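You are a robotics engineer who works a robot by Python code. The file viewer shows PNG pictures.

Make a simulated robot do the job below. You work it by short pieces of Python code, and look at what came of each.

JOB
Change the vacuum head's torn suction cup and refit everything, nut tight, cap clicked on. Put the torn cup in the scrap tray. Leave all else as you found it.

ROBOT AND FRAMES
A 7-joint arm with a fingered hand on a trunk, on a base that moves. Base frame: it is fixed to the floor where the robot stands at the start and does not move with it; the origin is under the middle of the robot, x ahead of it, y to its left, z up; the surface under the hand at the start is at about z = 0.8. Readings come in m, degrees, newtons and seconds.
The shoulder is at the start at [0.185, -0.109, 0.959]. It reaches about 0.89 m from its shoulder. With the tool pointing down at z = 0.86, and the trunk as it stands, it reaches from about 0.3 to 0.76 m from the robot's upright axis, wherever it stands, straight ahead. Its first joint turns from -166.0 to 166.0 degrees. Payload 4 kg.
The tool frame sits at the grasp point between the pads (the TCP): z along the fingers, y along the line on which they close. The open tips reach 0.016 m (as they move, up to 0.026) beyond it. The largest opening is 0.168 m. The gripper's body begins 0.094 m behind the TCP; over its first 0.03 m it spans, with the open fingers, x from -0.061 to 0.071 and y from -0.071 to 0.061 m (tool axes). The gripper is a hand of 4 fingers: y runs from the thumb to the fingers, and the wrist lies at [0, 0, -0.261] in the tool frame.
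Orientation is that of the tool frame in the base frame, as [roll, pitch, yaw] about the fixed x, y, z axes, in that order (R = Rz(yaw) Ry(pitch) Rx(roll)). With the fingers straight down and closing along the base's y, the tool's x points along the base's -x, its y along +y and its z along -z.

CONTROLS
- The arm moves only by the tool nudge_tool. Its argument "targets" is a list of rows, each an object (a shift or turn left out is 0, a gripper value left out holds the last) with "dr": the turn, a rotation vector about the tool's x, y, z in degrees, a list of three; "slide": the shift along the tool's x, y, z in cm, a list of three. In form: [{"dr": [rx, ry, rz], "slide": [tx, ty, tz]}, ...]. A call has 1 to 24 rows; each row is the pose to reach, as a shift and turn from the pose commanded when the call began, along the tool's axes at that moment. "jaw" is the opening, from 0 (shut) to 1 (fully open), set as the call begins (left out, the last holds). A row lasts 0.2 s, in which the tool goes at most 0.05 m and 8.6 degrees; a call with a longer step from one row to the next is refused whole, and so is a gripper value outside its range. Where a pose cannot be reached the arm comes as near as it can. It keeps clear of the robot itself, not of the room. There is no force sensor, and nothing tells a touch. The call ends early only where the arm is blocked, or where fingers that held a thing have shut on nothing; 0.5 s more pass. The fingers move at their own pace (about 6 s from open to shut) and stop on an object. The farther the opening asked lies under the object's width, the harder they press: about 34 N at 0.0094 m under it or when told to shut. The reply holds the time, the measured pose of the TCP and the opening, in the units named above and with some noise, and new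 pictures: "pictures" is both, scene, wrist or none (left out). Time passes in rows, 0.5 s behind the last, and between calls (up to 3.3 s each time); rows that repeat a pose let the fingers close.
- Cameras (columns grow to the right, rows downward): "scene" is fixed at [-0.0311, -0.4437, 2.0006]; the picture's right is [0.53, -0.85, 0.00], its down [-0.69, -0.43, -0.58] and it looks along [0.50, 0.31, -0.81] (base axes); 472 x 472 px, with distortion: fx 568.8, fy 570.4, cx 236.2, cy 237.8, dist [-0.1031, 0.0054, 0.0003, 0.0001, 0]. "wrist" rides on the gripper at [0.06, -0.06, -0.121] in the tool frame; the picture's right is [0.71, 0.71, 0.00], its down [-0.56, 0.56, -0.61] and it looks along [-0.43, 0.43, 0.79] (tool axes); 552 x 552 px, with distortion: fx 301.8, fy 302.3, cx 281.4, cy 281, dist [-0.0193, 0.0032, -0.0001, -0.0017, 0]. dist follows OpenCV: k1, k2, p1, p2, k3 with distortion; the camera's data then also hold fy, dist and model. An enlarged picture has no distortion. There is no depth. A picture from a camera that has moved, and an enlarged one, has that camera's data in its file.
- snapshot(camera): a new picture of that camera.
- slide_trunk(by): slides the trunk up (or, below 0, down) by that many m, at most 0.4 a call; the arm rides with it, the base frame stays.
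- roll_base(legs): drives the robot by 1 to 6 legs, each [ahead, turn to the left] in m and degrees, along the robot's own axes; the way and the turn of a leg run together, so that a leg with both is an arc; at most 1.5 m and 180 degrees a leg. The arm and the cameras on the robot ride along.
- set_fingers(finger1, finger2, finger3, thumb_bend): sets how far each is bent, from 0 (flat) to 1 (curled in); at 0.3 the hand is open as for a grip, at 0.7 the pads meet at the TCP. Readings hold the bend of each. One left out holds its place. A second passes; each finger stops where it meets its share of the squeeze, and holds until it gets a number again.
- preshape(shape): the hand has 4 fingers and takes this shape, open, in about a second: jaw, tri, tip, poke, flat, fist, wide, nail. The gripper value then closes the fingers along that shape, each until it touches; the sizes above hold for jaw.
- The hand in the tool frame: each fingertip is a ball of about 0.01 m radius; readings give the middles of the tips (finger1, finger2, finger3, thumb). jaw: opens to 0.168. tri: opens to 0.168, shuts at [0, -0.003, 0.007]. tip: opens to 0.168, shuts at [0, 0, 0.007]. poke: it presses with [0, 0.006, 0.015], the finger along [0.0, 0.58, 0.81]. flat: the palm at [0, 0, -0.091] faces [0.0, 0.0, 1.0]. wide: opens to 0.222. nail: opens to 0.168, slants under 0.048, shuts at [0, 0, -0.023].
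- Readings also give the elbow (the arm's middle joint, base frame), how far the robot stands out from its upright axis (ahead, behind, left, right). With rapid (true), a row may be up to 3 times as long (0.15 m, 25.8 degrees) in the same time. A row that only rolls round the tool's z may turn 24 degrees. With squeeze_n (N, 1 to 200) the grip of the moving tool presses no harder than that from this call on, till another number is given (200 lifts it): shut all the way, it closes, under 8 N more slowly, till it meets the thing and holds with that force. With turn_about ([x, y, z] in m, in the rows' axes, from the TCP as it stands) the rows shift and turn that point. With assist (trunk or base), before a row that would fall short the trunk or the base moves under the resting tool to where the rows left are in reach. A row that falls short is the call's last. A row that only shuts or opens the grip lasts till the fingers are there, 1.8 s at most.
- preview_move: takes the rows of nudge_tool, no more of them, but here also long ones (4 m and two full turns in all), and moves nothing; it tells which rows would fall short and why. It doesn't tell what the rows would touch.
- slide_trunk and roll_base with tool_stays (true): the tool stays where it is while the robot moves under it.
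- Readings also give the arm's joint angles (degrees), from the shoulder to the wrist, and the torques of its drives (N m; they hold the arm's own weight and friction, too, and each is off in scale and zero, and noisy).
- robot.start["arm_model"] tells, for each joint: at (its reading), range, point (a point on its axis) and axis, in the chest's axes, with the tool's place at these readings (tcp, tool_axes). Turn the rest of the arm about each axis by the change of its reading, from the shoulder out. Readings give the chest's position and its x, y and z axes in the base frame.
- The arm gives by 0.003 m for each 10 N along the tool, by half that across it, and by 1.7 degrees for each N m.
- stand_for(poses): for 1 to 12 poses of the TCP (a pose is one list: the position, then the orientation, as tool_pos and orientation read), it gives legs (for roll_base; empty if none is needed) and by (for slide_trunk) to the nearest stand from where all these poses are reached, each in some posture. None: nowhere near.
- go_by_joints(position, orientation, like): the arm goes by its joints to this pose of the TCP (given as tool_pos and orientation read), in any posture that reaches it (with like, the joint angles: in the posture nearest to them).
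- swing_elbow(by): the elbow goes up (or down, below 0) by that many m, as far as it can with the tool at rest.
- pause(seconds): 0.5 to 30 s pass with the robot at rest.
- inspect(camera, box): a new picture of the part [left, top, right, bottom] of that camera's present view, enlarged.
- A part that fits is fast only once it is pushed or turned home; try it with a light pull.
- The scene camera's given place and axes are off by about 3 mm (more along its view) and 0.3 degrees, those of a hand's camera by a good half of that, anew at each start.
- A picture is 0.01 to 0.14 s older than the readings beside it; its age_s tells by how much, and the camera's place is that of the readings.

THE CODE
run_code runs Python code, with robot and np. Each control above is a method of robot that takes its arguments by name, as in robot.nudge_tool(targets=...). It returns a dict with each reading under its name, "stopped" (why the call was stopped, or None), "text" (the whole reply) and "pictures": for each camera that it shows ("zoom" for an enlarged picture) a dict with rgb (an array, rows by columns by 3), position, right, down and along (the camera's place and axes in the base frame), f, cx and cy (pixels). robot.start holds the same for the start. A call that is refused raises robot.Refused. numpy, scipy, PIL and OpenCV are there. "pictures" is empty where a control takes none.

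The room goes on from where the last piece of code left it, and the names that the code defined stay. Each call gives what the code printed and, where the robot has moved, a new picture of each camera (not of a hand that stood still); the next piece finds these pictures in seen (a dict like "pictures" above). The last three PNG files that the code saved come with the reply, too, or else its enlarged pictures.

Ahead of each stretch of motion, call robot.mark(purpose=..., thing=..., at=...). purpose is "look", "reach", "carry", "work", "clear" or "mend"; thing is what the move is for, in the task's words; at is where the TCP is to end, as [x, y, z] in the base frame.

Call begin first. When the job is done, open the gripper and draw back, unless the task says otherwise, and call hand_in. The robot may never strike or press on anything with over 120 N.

Request:
begin()

```text
The code runs in /workdir/runs/start0.
clock: 0.0
tool_pos: [0.384, 0.0525, 1.077]
orientation: [-180.0, 0.0, 180.0]
width: 0.168
shape: jaw
bend: [0.3, 0.3, 0.3, 0.3]
fingertips: [[0.0932, -0.0002, 0.007], [0.0004, 0.0929, 0.0072], [-0.0924, 0.0004, 0.0066], [-0.0004, -0.0927, 0.0075]]
joint angles: [40.9, -74.5, -13.9, 103.8, -19.0, 90.0, -37.3]
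joint torques: [0.06, 0.1, -5.27, -6.58, -0.02, 0.04, 0.01]
elbow: [0.1647, -0.1258, 1.3013]
trunk travel left (down, up): [-0.523, 0.067]
robot x, y, heading: [-0.0012, -0.0023, -0.3]
stands out: [0.489, 0.255, 0.267, 0.267]
chest position: [0.0008, -0.0005, 1.039]
chest axes: [[1.0, 0.0, 0.0], [0.0, 1.0, 0.0], [0.0, 0.0, 1.0]]
at 0 s; pictures: scene, wrist
```

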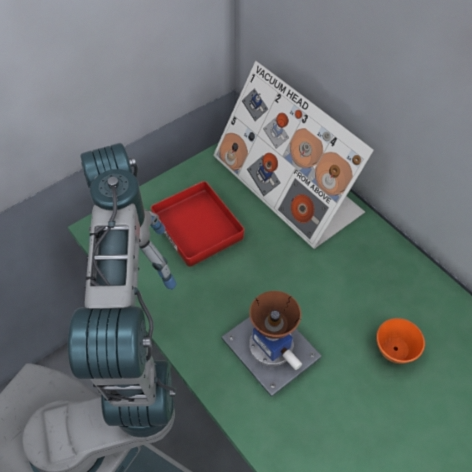

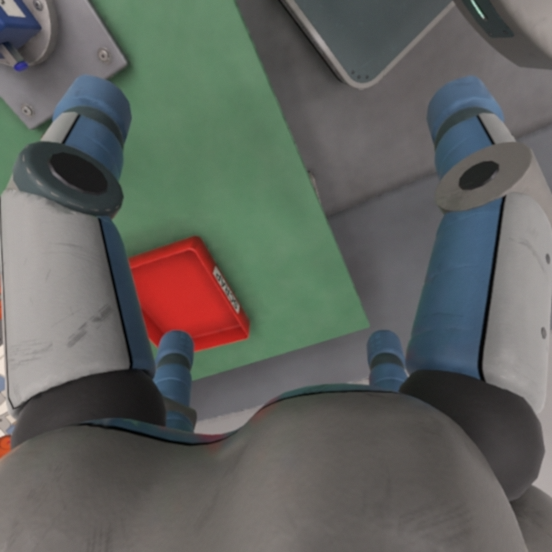

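```python
from PIL import Image
def save(p,name):
    Image.fromarray(np.asarray(p['rgb']).astype(np.uint8)).save(name)
r=robot.inspect(camera='scene',box=[205,55,385,255]); save(r['pictures']['zoom'],'a.png'); print(r['text']); print({k:v for k,v in r['pictures']['zoom'].items() if k!='rgb'}, r['pictures']['zoom']['rgb'].shape)
r=robot.inspect(camera='scene',box=[215,280,330,395]); save(r['pictures']['zoom'],'b.png')
r=robot.inspect(camera='scene',box=[360,300,440,380]); save(r['pictures']['zoom'],'c.png')
print(robot.start.keys()); print(robot.start['arm_model'])
```

```text
2.32 times; it has an f, cx and cy of its own
{'position': array([-0.0311, -0.4437,  2.0006]), 'right': array([ 0.5253, -0.8509,  0.    ]), 'down': array([-0.6907, -0.4264, -0.5841]), 'along': array([ 0.497 ,  0.3068, -0.8117]), 'f': 1322.4, 'cx': 96.4, 'cy': 431.7, 'age_s': 0.046} (472, 472, 3)
dict_keys(['stopped', 'text', 'clock', 'tool_pos', 'orientation', 'width', 'shape', 'bend', 'fingertips', 'joint angles', 'joint torques', 'elbow', 'trunk travel left (down, up)', 'robot x, y, heading', 'stands out', 'chest position', 'chest axes', 'pictures', 'arm_model'])
{'at': [40.9, -74.52, -13.85, 103.84, -19.05, 90.01, -37.33], 'range': [[-164.0, 164.0], [-135.0, 135.0], [-84.0, 118.0], [2.0, 147.0], [-84.0, 84.0], [-115.0, 115.0], [-172.0, 172.0]], 'point': [[0.06, 0.0, -0.1597], [0.1855, -0.1087, -0.0797], [0.1855, -0.1087, 0.0001], [0.1623, -0.1241, 0.2633], [0.3384, -0.007, 0.2993], [0.3838, 0.0525, 0.2993], [0.3838, 0.0525, 0.2293]], 'axis': [[0.0, 0.0, -1.0], [0.0, 0.0, -1.0], [-0.5537, 0.8327, 0.0], [-0.5537, 0.8327, 0.0], [0.0001, 0.0001, -1.0], [-0.7952, 0.6064, 0.0], [0.0, 0.0, -1.0]], 'slides': [False, False, False, False, False, False, False], 'tcp': [0.3838, 0.0525, 0.0385], 'tool_axes':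 [[-1.0, 0.0001, 0.0], [0.0001, 1.0, 0.0], [0.0, 0.0, -1.0]]}
at 0 s; pictures: a.png, b.png, c.png
```

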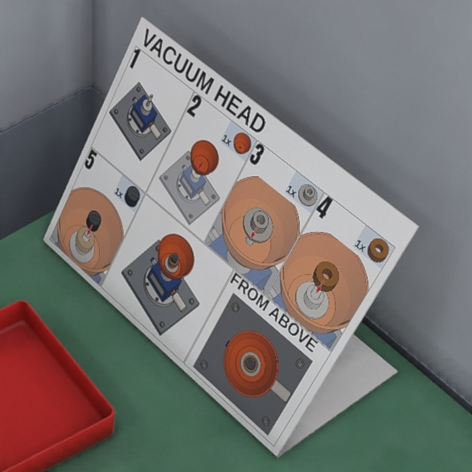

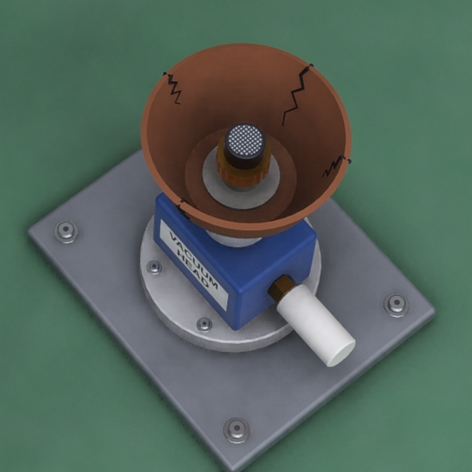

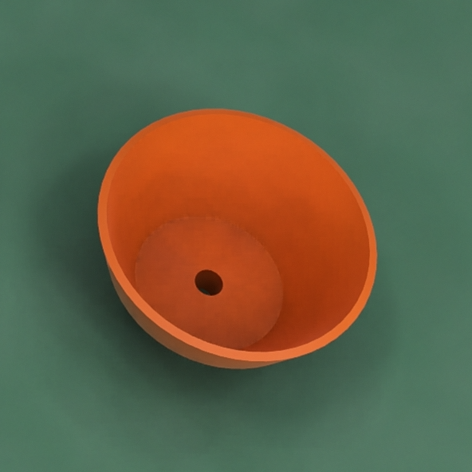

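```python
def zoom(cam,box,name,up=2):
    r=robot.inspect(camera=cam,box=[int(round(b)) for b in box]); p=r['pictures']['zoom']
    im=Image.fromarray(np.asarray(p['rgb']).astype(np.uint8))
    if up!=1: im=im.resize((im.width*up,im.height*up),Image.LANCZOS)
    im.save(name); return p
zoom('scene',[280,110,370,200],'a.png')
zoom('scene',[210,110,300,200],'b.png')
zoom('scene',[232,68,312,148],'c.png')
```

```text
at 0 s; pictures: a.png, b.png, c.png
```

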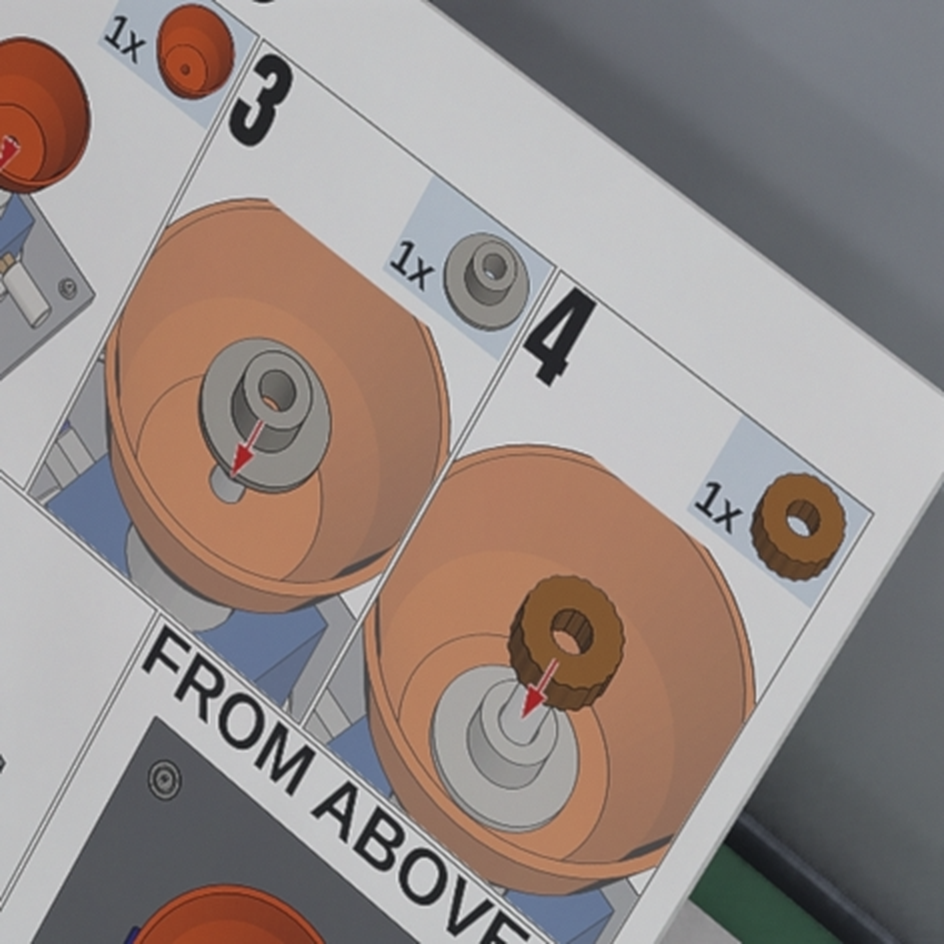

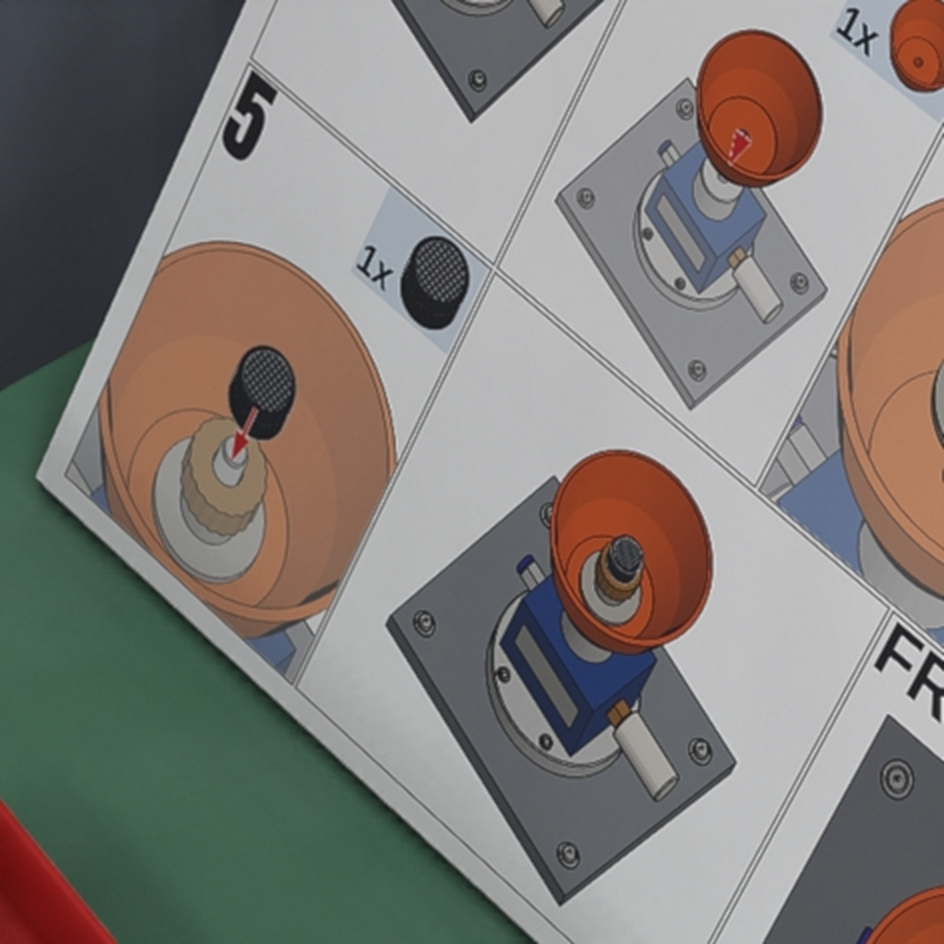

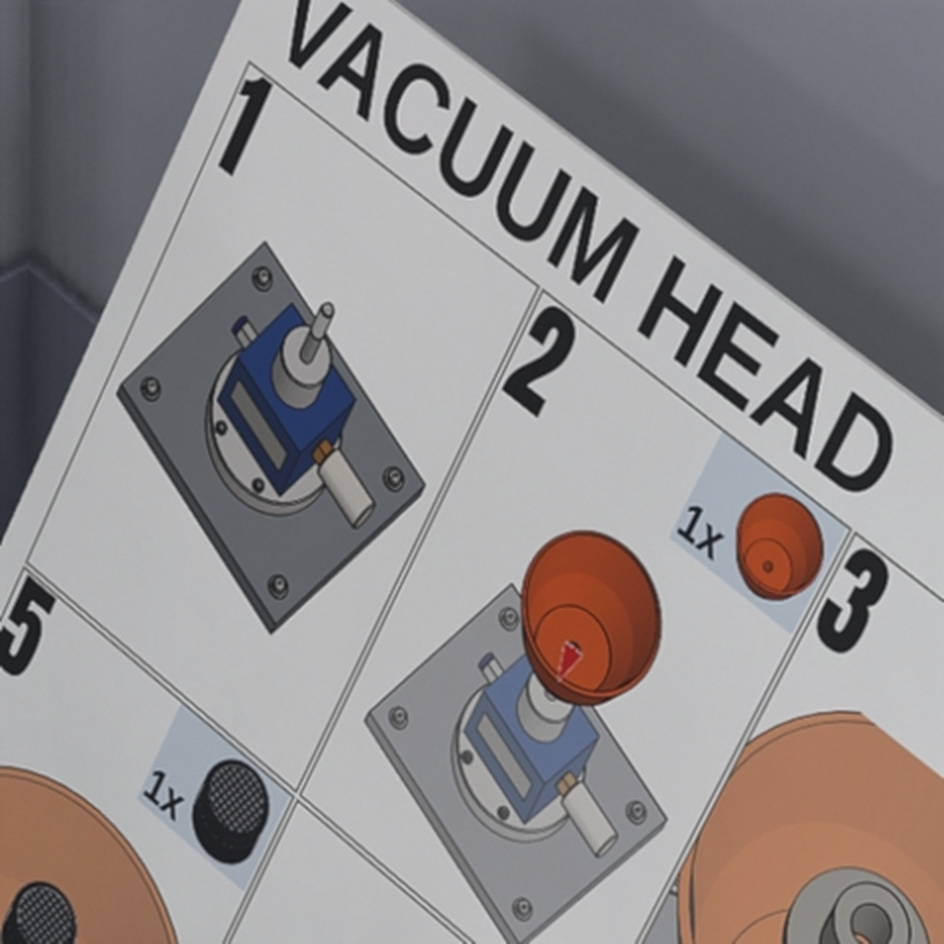

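```python
zh=zoom('scene',[236,283,315,362],'a.png')
zc=zoom('scene',[361,301,440,380],'b.png')
zt=zoom('scene',[140,165,255,280],'c.png')
for z in (zh,zc,zt): print({k:v for k,v in z.items() if k!='rgb'})
print({k:v for k,v in robot.start['pictures']['wrist'].items() if k!='rgb'})
print({k:v for k,v in robot.start['pictures']['scene'].items() if k!='rgb'})
```

```text
{'position': array([-0.0311, -0.4437,  2.0006]), 'right': array([ 0.5253, -0.8509,  0.    ]), 'down': array([-0.6907, -0.4264, -0.5841]), 'along': array([ 0.497 ,  0.3068, -0.8117]), 'f': 3370.7, 'cx': 1.4, 'cy': -267.2, 'age_s': 0.046}
{'position': array([-0.0311, -0.4437,  2.0006]), 'right': array([ 0.5253, -0.8509,  0.    ]), 'down': array([-0.6907, -0.4264, -0.5841]), 'along': array([ 0.497 ,  0.3068, -0.8117]), 'f': 3257.4, 'cx': -719.2, 'cy': -359.8, 'age_s': 0.046}
{'position': array([-0.0311, -0.4437,  2.0006]), 'right': array([ 0.5253, -0.8509,  0.    ]), 'down': array([-0.6907, -0.4264, -0.5841]), 'along': array([ 0.497 ,  0.3068, -0.8117]), 'f': 2324.7, 'cx': 395.0, 'cy': 298.6, 'age_s': 0.046}
{'position': array([ 0.322 , -0.0077,  1.1989]), 'right': array([-7.066e-01,  7.077e-01, -3.000e-04]), 'down': array([0.5587, 0.558 , 0.6136]), 'along': array([ 0.4344,  0.4333, -0.7896]), 'f': 301.8, 'cx': 281.4, 'cy': 281.0, 'fy': 302.3, 'dist': array([-0.0193,  0.0032, -0.0001, -0.0017,  0.    ]), 'model': 'radial', 'age_s': 0.043}
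{'position': array([-0.0311, -0.4437,  2.0006]), 'right': array([ 0.5253, -0.8509,  0.    ]), 'down': array([-0.6907, -0.4264, -0.5841]), 'along': array([ 0.497 ,  0.3068, -0.8117]), 'f': 568.8, 'cx': 236.2, 'cy': 237.8, 'fy': 570.4, 'dist': array([-1.031e-01,  5.400e-03,  3.000e-04,  1.000e-04,  0.000e+00]), 'model': 'radial', 'age_s': 0.046}
at 0 s; pictures: a.png, b.png, c.png
```

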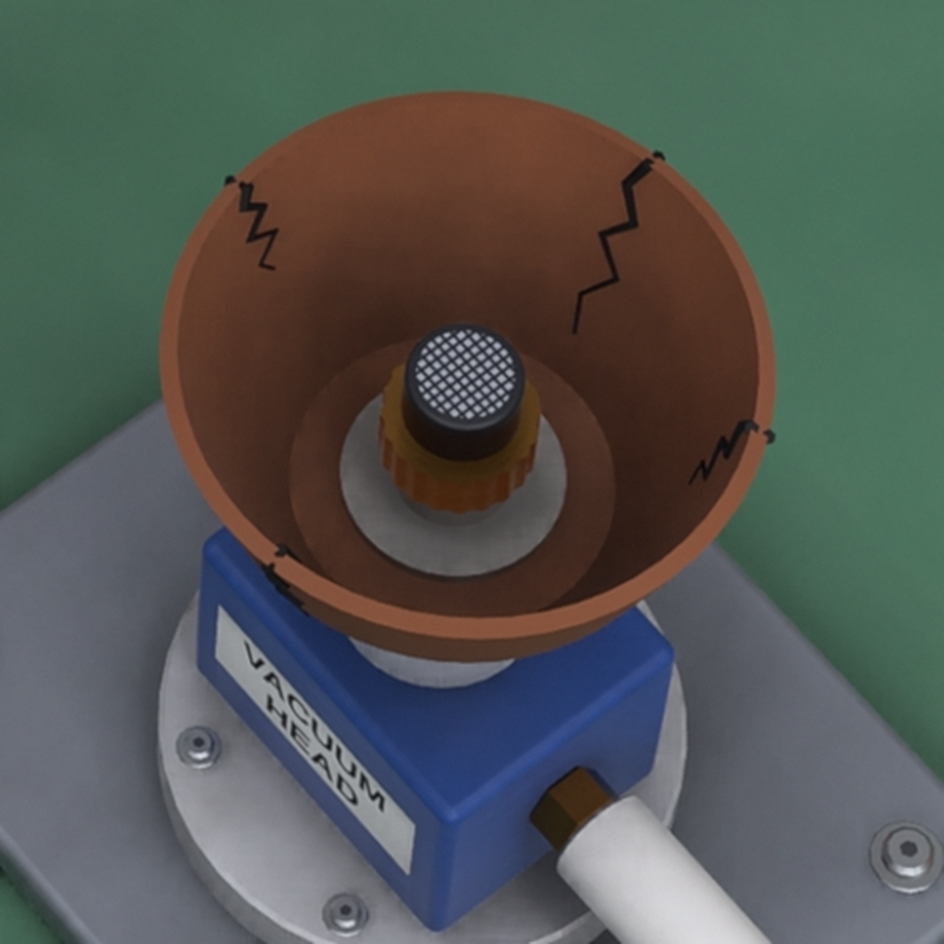

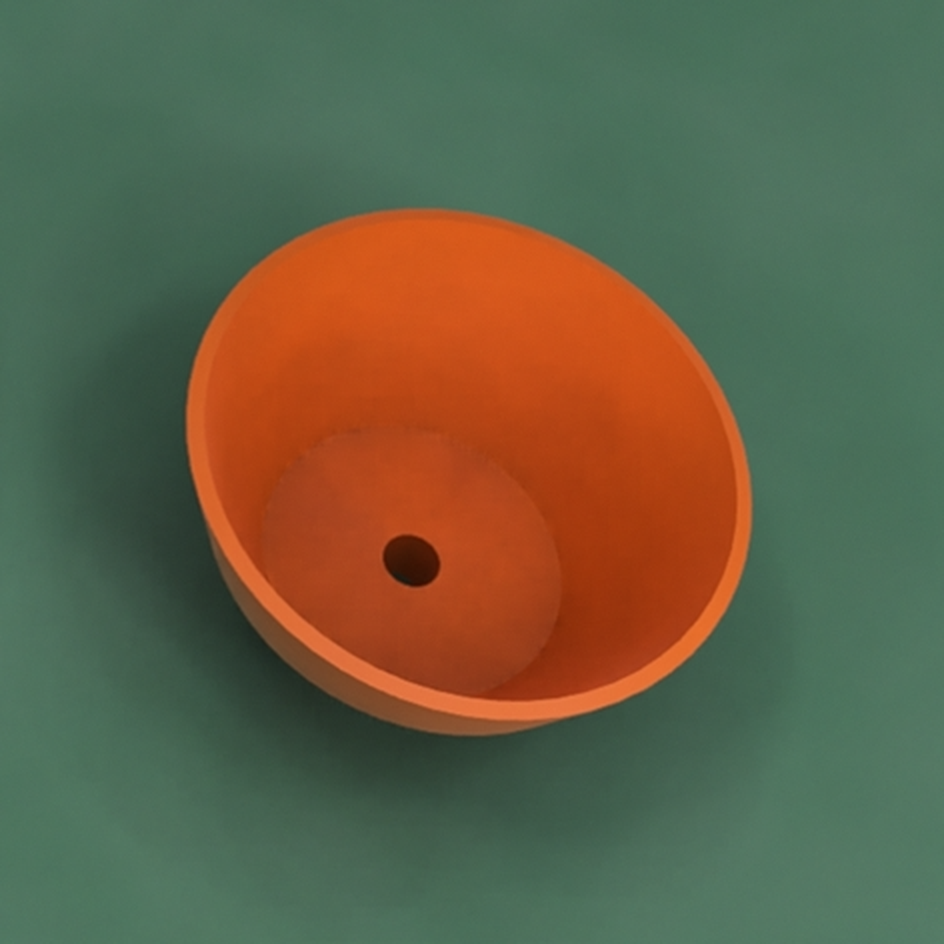

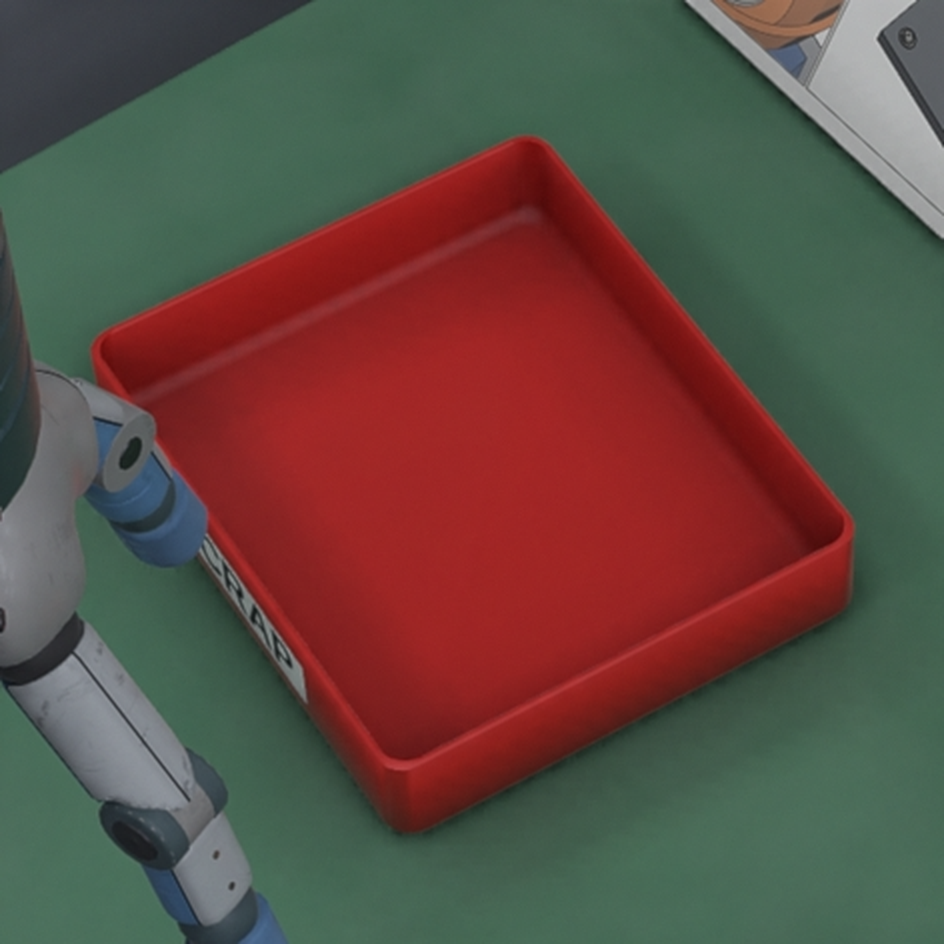

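```python
import cv2
from scipy.spatial.transform import Rotation as Rot
from scipy.optimize import least_squares
def ray(p,u,v):
    if 'dist' in p:
        K=np.array([[p['f'],0,p['cx']],[0,p['fy'],p['cy']],[0,0,1.]])
        x,y=cv2.undistortPoints(np.array([[[u,v]]],float),K,np.array(p['dist'],float))[0,0]
    else:
        x=(u-p['cx'])/p['f'];y=(v-p['cy'])/p['f']
    d=x*p['right']+y*p['down']+p['along']
    return np.array(p['position'],float),d/np.linalg.norm(d)
def hit(p,u,v,z):
    o,d=ray(p,u,v); return o+d*(z-o[2])/d[2]
def proj(p,X):
    X=np.atleast_2d(X)-p['position']
    x=X@p['right']/(X@p['along']);y=X@p['down']/(X@p['along'])
    if 'dist' in p:
        k1,k2,p1,p2,k3=p['dist'];r2=x*x+y*y;s=1+k1*r2+k2*r2**2+k3*r2**3
        x,y=x*s+2*p1*x*y+p2*(r2+2*x*x),y*s+p1*(r2+2*y*y)+2*p2*x*y
        return np.c_[x*p['f']+p['cx'],y*p['fy']+p['cy']]
    return np.c_[x*p['f']+p['cx'],y*p['f']+p['cy']]
def tri(rays):
    A=np.zeros((3,3));b=np.zeros(3)
    for o,d in rays:
        M=np.eye(3)-np.outer(d,d);A+=M;b+=M@o
    X=np.linalg.solve(A,b)
    return X,[np.linalg.norm(np.cross(X-o,d)) for o,d in rays]
def U(u,v): return (u+.5)/2-.5,(v+.5)/2-.5
np.set_printoptions(precision=4,suppress=True)
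zw=zoom('wrist',[0,0,140,140],'a.png')
zp=zoom('scene',[215,280,330,395],'b.png')
zw2=zoom('wrist',[120,220,380,400],'c.png')
print('cup hole',hit(zc,*U(412,560),0.808))
for z in (0.84,0.85,0.86,0.87): print(z,hit(zc,*U(469,464),z))
for z in (0.9,0.92,0.94,0.96): print(z,hit(zh,*U(467,366),z),hit(zh,*U(465,375),z))
```

```text
cup hole [ 0.6262 -0.4676  0.808 ]
0.84 [ 0.6332 -0.4686  0.84  ]
0.85 [ 0.6275 -0.4684  0.85  ]
0.86 [ 0.6218 -0.4682  0.86  ]
0.87 [ 0.616 -0.468  0.87 ]
0.9 [ 0.5144 -0.207   0.9   ] [ 0.5126 -0.2076  0.9   ]
0.92 [ 0.5045 -0.2113  0.92  ] [ 0.5027 -0.2119  0.92  ]
0.94 [ 0.4945 -0.2156  0.94  ] [ 0.4928 -0.2162  0.94  ]
0.96 [ 0.4846 -0.2199  0.96  ] [ 0.4829 -0.2205  0.96  ]
at 0 s; pictures: a.png, b.png, c.png
```

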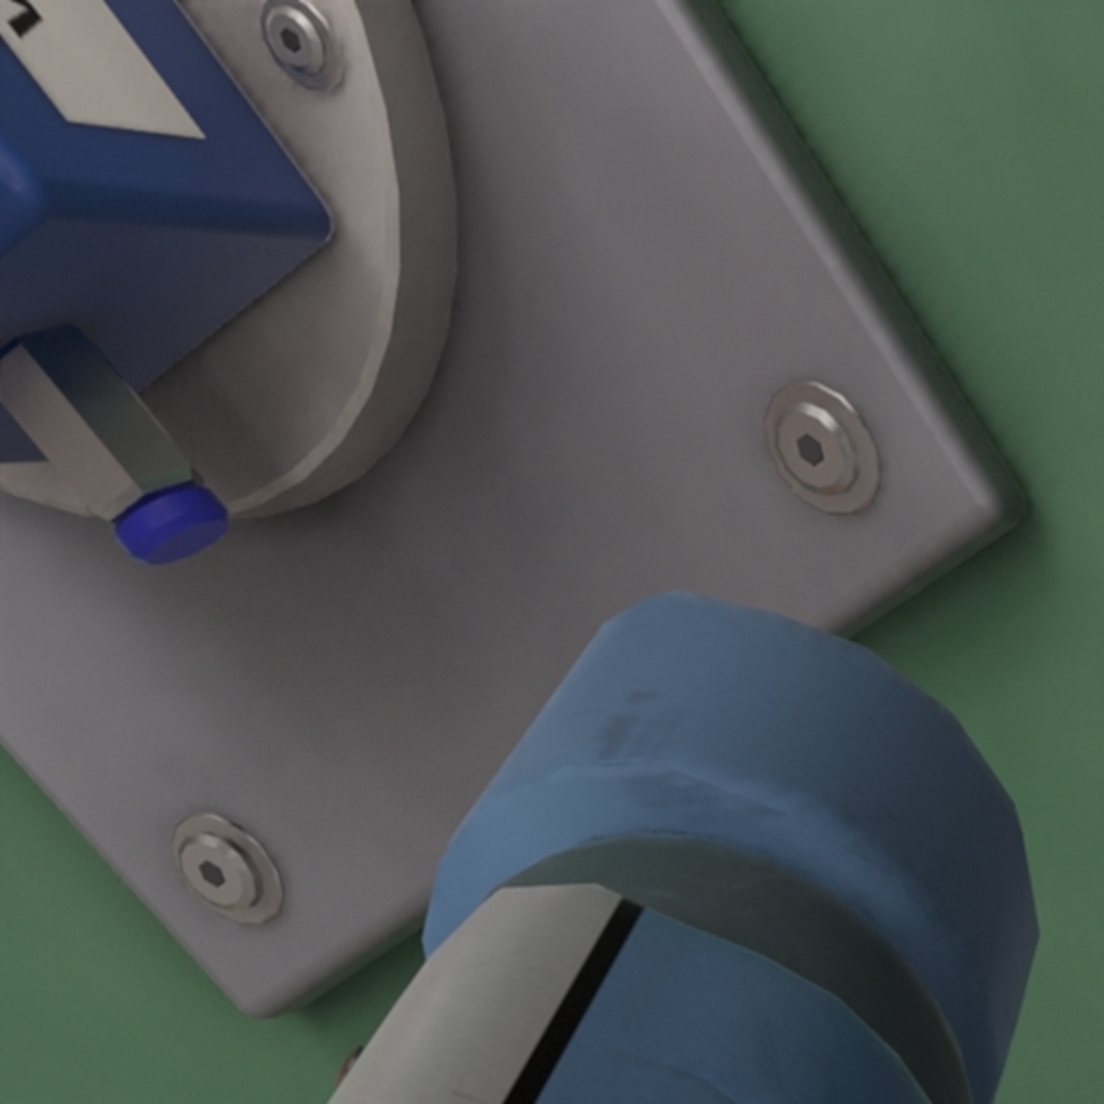

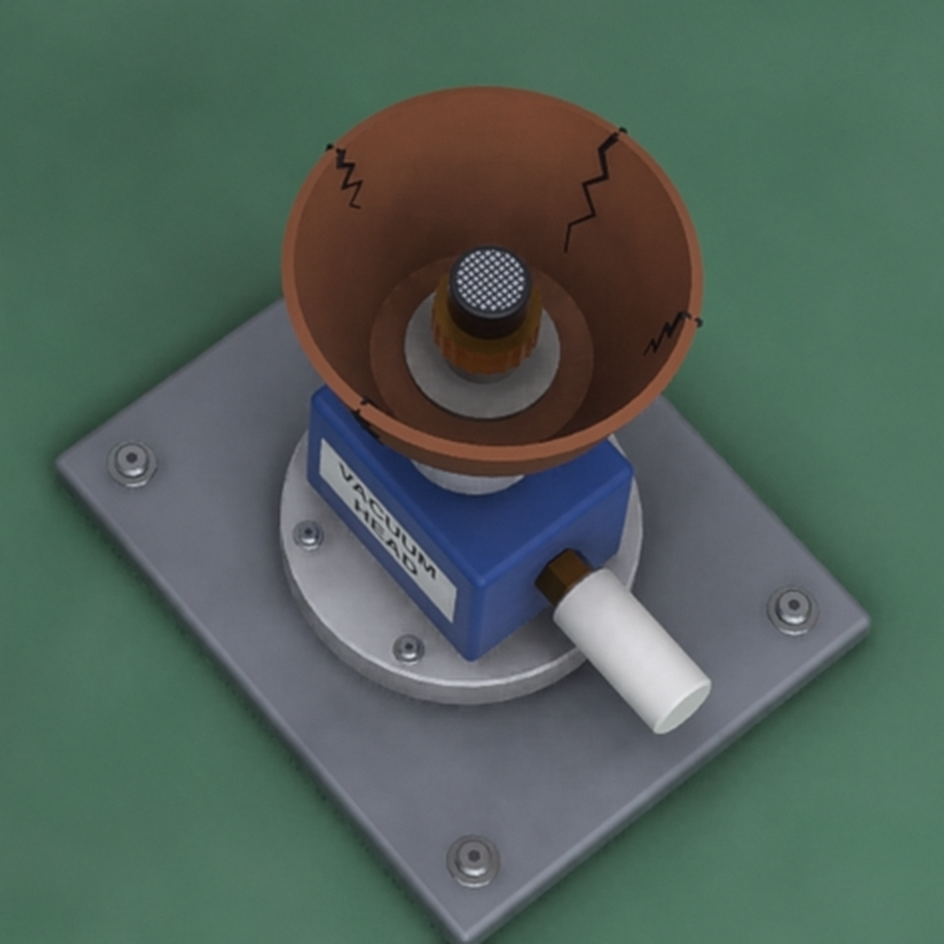

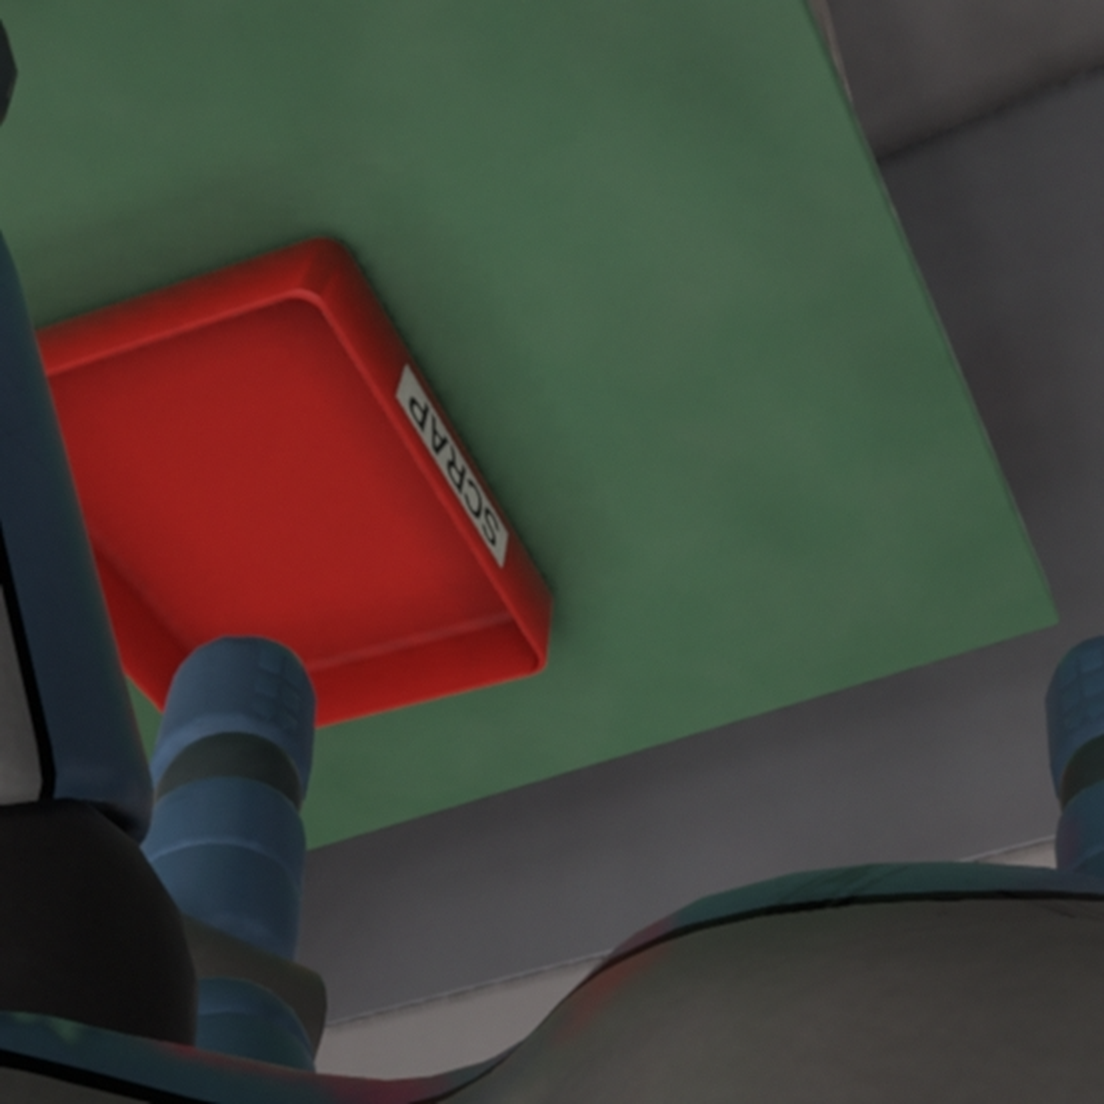

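```python
print(tri([ray(zw,*U(811,450)),ray(zp,*U(131,458))]))
print(tri([ray(zw,*U(290,39)),ray(zp,*U(309,531))]))
print('tray bottom corner',tri([ray(zw2,*U(330,239)),ray(zt,*U(405,832))]))
print('tray top corner',tri([ray(zw2,*U(312,291)),ray(zt,*U(395,768))]))
print('tray top corner2',tri([ray(zw2,*U(543,667)),ray(zt,*U(97,345))]))
for z in (0.81,0.815,0.82):
    A=hit(zp,*U(131,458),z);B=hit(zp,*U(794,605),z);C=hit(zp,*U(474,856),z)
    print(z,A,B,C,(A+B)/2,np.linalg.norm(A-C),np.linalg.norm(B-C),hit(zw,*U(811,450),z),hit(zw,*U(212,874),z))
```

```text
(array([ 0.4525, -0.1318,  0.8192]), [np.float64(0.0015046269985404942), np.float64(0.0015046269985405424)])
(array([ 0.4544, -0.1883,  0.8314]), [np.float64(0.0013312985600825603), np.float64(0.0013312985600824599)])
tray bottom corner (array([0.56  , 0.0585, 0.8148]), [np.float64(0.0008575442846835108), np.float64(0.0008575442846833835)])
tray top corner (array([0.5609, 0.0603, 0.8462]), [np.float64(0.00033554712697119306), np.float64(0.0003355471269711086)])
tray top corner2 (array([0.643 , 0.2311, 0.848 ]), [np.float64(0.0003562000960137368), np.float64(0.0003562000960134984)])
0.81 [ 0.4546 -0.1294  0.81  ] [ 0.5132 -0.3093  0.81  ] [ 0.4039 -0.2695  0.81  ] [ 0.4839 -0.2194  0.81  ] 0.1489491107390327 0.1164109462932481 [ 0.4573 -0.1352  0.81  ] [ 0.5687 -0.1756  0.81  ]
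0.815 [ 0.4526 -0.1307  0.815 ] [ 0.511  -0.3098  0.815 ] [ 0.402  -0.2702  0.815 ] [ 0.4818 -0.2203  0.815 ] 0.14832358952813468 0.11592207116183004 [ 0.4555 -0.1335  0.815 ] [ 0.5656 -0.1735  0.815 ]
0.82 [ 0.4505 -0.1321  0.82  ] [ 0.5087 -0.3104  0.82  ] [ 0.4002 -0.2709  0.82  ] [ 0.4796 -0.2212  0.82  ] 0.14769806831723667 0.11543319603041215 [ 0.4538 -0.1319  0.82  ] [ 0.5624 -0.1713  0.82  ]
at 0 s; pictures: none, as the robot has not moved
```

```python
r=robot.snapshot(camera='wrist'); print(r.keys()); print(r['text'])
for i in range(3):
    r=robot.snapshot(camera='wrist'); p=r['pictures']['wrist']; print(p['position'],p['along'],p['right'])
S=robot.start['pictures']['scene']
for uv in [(68,228),(255,470),(310,430),(340,400),(350,440),(215,295),(250,275),(290,265),(340,300),(313,248),(215,155),(365,210)]: print(uv,hit(S,*uv,0.808))
for uv in [(97,345),(530,137),(853,525),(395,768)]: print('tray',hit(zt,*U(*uv),0.845))
def circ(c,r,n=90):
    a=np.linspace(0,2*np.pi,n); return np.c_[c[0]+r*np.cos(a),c[1]+r*np.sin(a),np.full(n,c[2])]
def overlay(p,circs,name,up=2):
    im=Image.fromarray(np.asarray(p['rgb']).astype(np.uint8)); im=np.array(im.resize((im.width*up,im.height*up),Image.LANCZOS))
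    im=(255*(im/255.)**0.7).astype(np.uint8)
    for c,r in circs:
        for u,v in proj(p,circ(c,r,48)):
            cv2.circle(im,(int(round((u+.5)*up-.5)),int(round((v+.5)*up-.5))),1,(0,255,255),-1)
    Image.fromarray(im).save(name)
ax=(0.4815,-0.2210)
overlay(zh,[((*ax,0.966),0.053),((*ax,0.963),0.0103),((*ax,0.948),0.014),((*ax,0.936),0.014),((*ax,0.923),0.020),((*ax,0.921),0.029)],'a.png',3)
r=robot.preview_move(targets=[{'slide':[-9.8,-27.3,6],'dr':[0,0,0]},{'slide':[-9.8,-27.3,12],'dr':[0,0,0]},{'slide':[-6,-47,12]},{'slide':[-6,-47,25]}]); print(r)
```

```text
dict_keys(['stopped', 'text', 'taken', 'pictures'])
taken
[ 0.322  -0.0077  1.1989] [ 0.4344  0.4333 -0.7896] [-0.7066  0.7077 -0.0003]
[ 0.322  -0.0077  1.1989] [ 0.4344  0.4333 -0.7896] [-0.7066  0.7077 -0.0003]
[ 0.322  -0.0077  1.1989] [ 0.4344  0.4333 -0.7896] [-0.7066  0.7077 -0.0003]
(68, 228) [0.4929 0.4017 0.808 ]
(255, 470) [ 0.2276 -0.3287  0.808 ]
(310, 430) [ 0.3583 -0.3856  0.808 ]
(340, 400) [ 0.45   -0.4108  0.808 ]
(350, 440) [ 0.3828 -0.4673  0.808 ]
(215, 295) [ 0.5281 -0.0384  0.808 ]
(250, 275) [ 0.621  -0.0812  0.808 ]
(290, 265) [ 0.6987 -0.1513  0.808 ]
(340, 300) [ 0.6739 -0.3019  0.808 ]
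(313, 248) [ 0.775  -0.1767  0.808 ]
(215, 155) [0.9173 0.2138 0.808 ]
(365, 210) [ 0.9596 -0.2397  0.808 ]
tray [0.6448 0.2332 0.845 ]
tray [0.7906 0.1645 0.845 ]
tray [ 0.7102 -0.0088  0.845 ]
tray [0.5612 0.0606 0.845 ]
{'stopped': None, 'text': 'every row is in reach\nfingertips at the last pose, as now bent (base frame): [[0.351, -0.417, 0.82], [0.444, -0.324, 0.82], [0.537, -0.417, 0.82], [0.444, -0.51, 0.82]]', 'every row is in reach': '', 'fingertips at the last pose, as now bent (base frame)': [[0.351, -0.417, 0.82], [0.444, -0.324, 0.82], [0.537, -0.417, 0.82], [0.444, -0.51, 0.82]], 'pictures': {}}
at 0 s; pictures: scene, wrist, a.png
```

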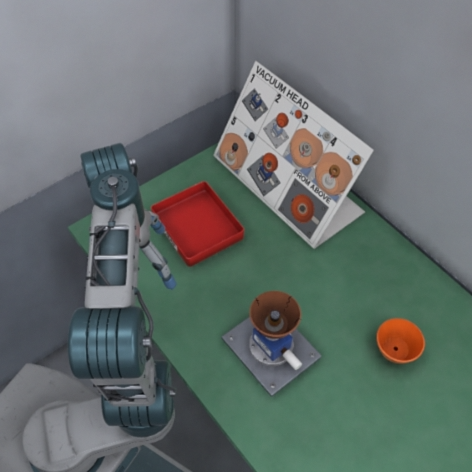

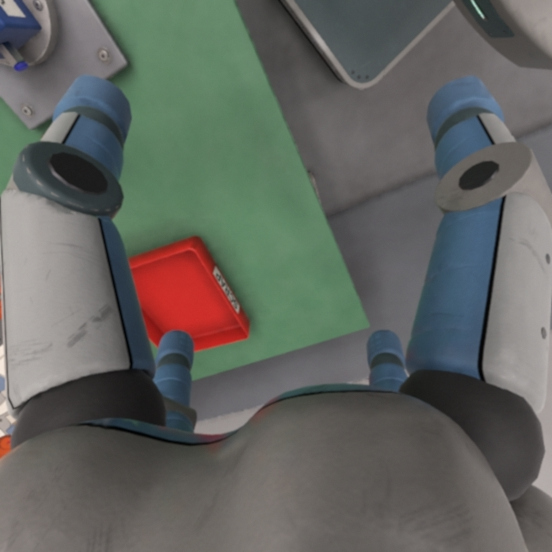

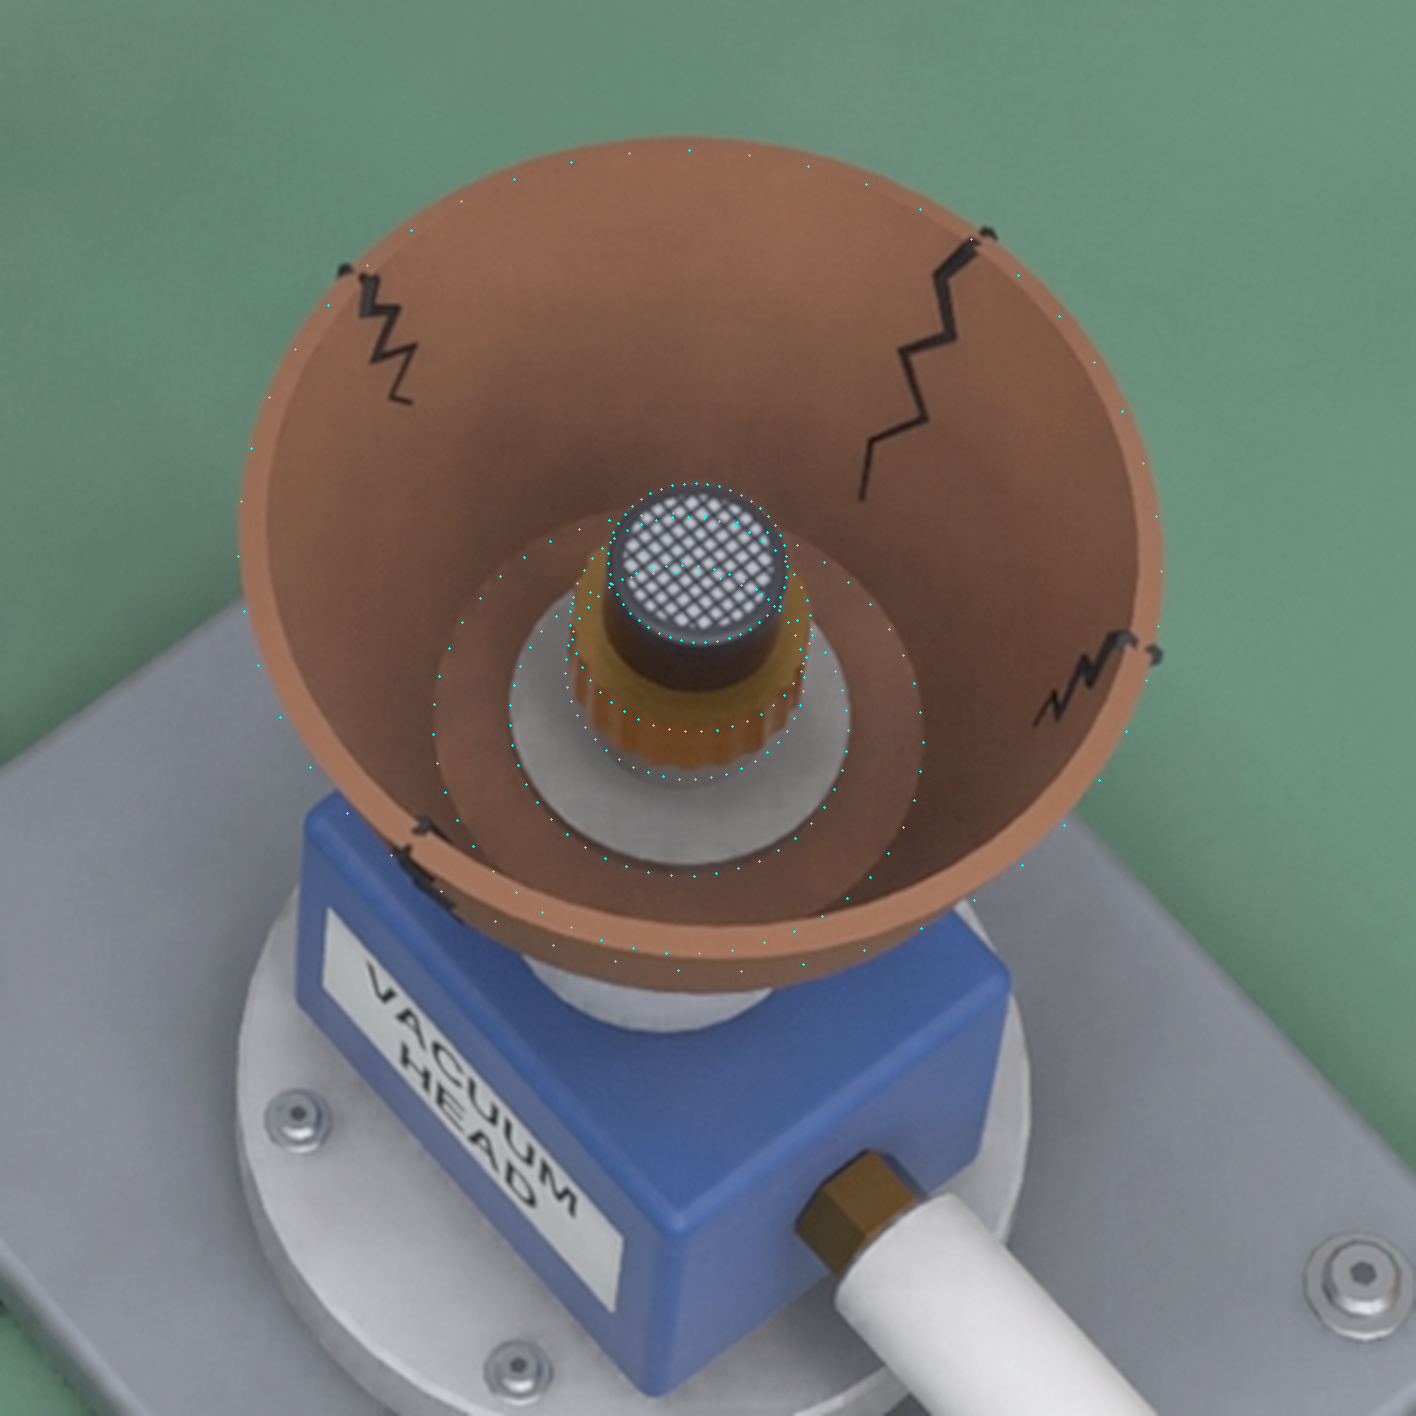

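```python
R0=np.diag([-1.,1,-1])
def Rpsi(psi): return R0@Rot.from_euler('z',psi,degrees=True).as_matrix()
cmd={'p':np.array([0.384,0.0525,1.077]),'psi':0.0}
log=[]
def show(r):
    o=r['orientation']; R=Rot.from_euler('xyz',o,degrees=True).as_matrix()
    e=Rot.from_matrix(R@Rpsi(cmd['psi']).T).as_rotvec(degrees=True)
    print('t',r['clock'],'stopped',r['stopped'],'| cmd',cmd['p'],round(cmd['psi'],1),'| meas',r['tool_pos'],'err mm',np.round((np.array(r['tool_pos'])-cmd['p'])*1e3,1),'rot err',np.round(e,2),'| w',r['width'])
    print('   tips',np.array(r['fingertips']).tolist(),'bend',r['bend'])
    print('   q',r['joint angles'],'tau',r['joint torques'],'chest',r['chest position'])
def send(poses,w=None,quiet=False,**kw):
    R=Rpsi(cmd['psi'])
    rows=[{'slide':(R.T@(np.array(p)-cmd['p'])*100).tolist(),'dr':[0,0,float(ps-cmd['psi'])]} for p,ps in poses]
    if w is not None: kw['jaw']=float(np.clip(w/0.168,0,1))
    r=robot.nudge_tool(targets=rows,**kw)
    cmd['p']=np.array(poses[-1][0],float);cmd['psi']=float(poses[-1][1])
    log.append((cmd['p'].copy(),cmd['psi'],r))
    if not quiet or r['stopped']: show(r)
    if r['stopped']: print(r['text'])
    return r
def prof(n,ramp=0.3):
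    t=(np.arange(n)+.5)/n; v=np.minimum(1,np.minimum(t,1-t)/ramp); s=np.cumsum(v); return s/s[-1]
def line(p,psi=None,n=None,ramp=0.3):
    p=np.array(p,float); psi=cmd['psi'] if psi is None else psi
    if n is None: n=int(max(3,np.ceil(np.linalg.norm(p-cmd['p'])/0.03),np.ceil(abs(psi-cmd['psi'])/5.8)))
    return [(cmd['p']+(p-cmd['p'])*s,cmd['psi']+(psi-cmd['psi'])*s) for s in prof(n,ramp)]
robot.mark(purpose='reach',thing='cap',at=[0.4815,-0.221,0.966])
r=send(line([0.4815,-0.221,1.015],120,22),w=0.040)
print(r['text'])
```

```text
t 4.8 stopped None | cmd [ 0.4815 -0.221   1.015 ] 120.0 | meas [0.4818, -0.221, 1.015] err mm [0.3 0.  0. ] rot err [-0.16  0.32  0.1 ] | w 0.0401
   tips [[0.0288, -0.0001, 0.0071], [0.0004, 0.0304, 0.0065], [-0.0293, -0.0002, 0.0069], [-0.0005, -0.0306, 0.0071]] bend [0.6, 0.6, 0.6, 0.6]
   q [50.2, -33.9, 1.4, 100.6, 0.5, 78.3, 13.1] tau [-0.22, 0.06, -8.95, -6.76, 0.06, -0.02, -0.06] chest [0.001, -0.0006, 1.039]
clock: 4.8
tool_pos: [0.4818, -0.221, 1.015]
orientation: [-179.8, 0.3, 60.1]
width: 0.0401
shape: jaw
bend: [0.6, 0.6, 0.6, 0.6]
fingertips: [[0.0288, -0.0001, 0.0071], [0.0004, 0.0304, 0.0065], [-0.0293, -0.0002, 0.0069], [-0.0005, -0.0306, 0.0071]]
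joint angles: [50.2, -33.9, 1.4, 100.6, 0.5, 78.3, 13.1]
joint torques: [-0.22, 0.06, -8.95, -6.76, 0.06, -0.02, -0.06]
elbow: [0.2069, -0.1388, 1.3004]
joints allow a turn about the tool's z of: [170.0, -190.0]
trunk travel left (down, up): [-0.523, 0.067]
robot x, y, heading: [-0.0012, -0.0023, -0.3]
stands out: [0.554, 0.255, 0.267, 0.293]
chest position: [0.001, -0.0006, 1.039]
chest axes: [[1.0, 0.0, -0.0002], [0.0, 1.0, 0.0001], [0.0002, -0.0001, 1.0]]
at 5 s; pictures: scene, wrist
```

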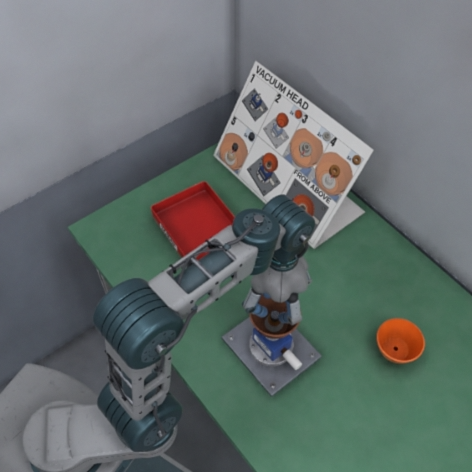

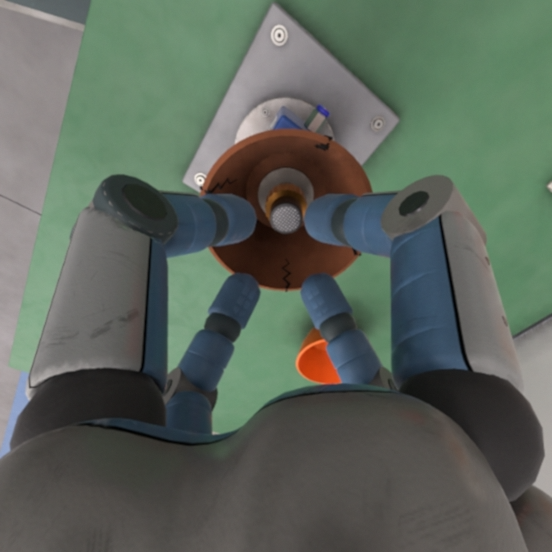

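```python
w1=zoom('wrist',[192,115,382,305],'a.png')
w1b=zoom('wrist',[240,155,332,247],'b.png')
s1=zoom('scene',[225,245,335,355],'c.png')
W1=seen['wrist']
print({k:v for k,v in w1.items() if k!='rgb'})
R=Rot.from_euler('xyz',r['orientation'],degrees=True).as_matrix()
print(R.T@(w1['position']-r['tool_pos']),R.T@w1['right'],R.T@w1['down'],R.T@w1['along'])
p=robot.start['pictures']['wrist'];R=Rot.from_euler('xyz',robot.start['orientation'],degrees=True).as_matrix()
print(R.T@(p['position']-robot.start['tool_pos']),R.T@p['right'],R.T@p['down'],R.T@p['along'])
```

```text
{'position': array([ 0.4591, -0.1386,  1.1363]), 'right': array([ 0.9651,  0.2617, -0.0043]), 'down': array([ 0.209 , -0.7607,  0.6145]), 'along': array([ 0.1576, -0.594 , -0.7889]), 'f': 870.3, 'cx': 258.6, 'cy': 482.3, 'age_s': 0.026}
[ 0.0595 -0.0612 -0.1214] [ 0.708   0.7062 -0.0019] [-0.5585  0.5582 -0.6135] [-0.4322  0.4355  0.7897]
[ 0.062  -0.0602 -0.1219] [0.7066 0.7077 0.0003] [-0.5587  0.558  -0.6136] [-0.4344  0.4333  0.7896]
at 5 s; pictures: a.png, b.png, c.png
```

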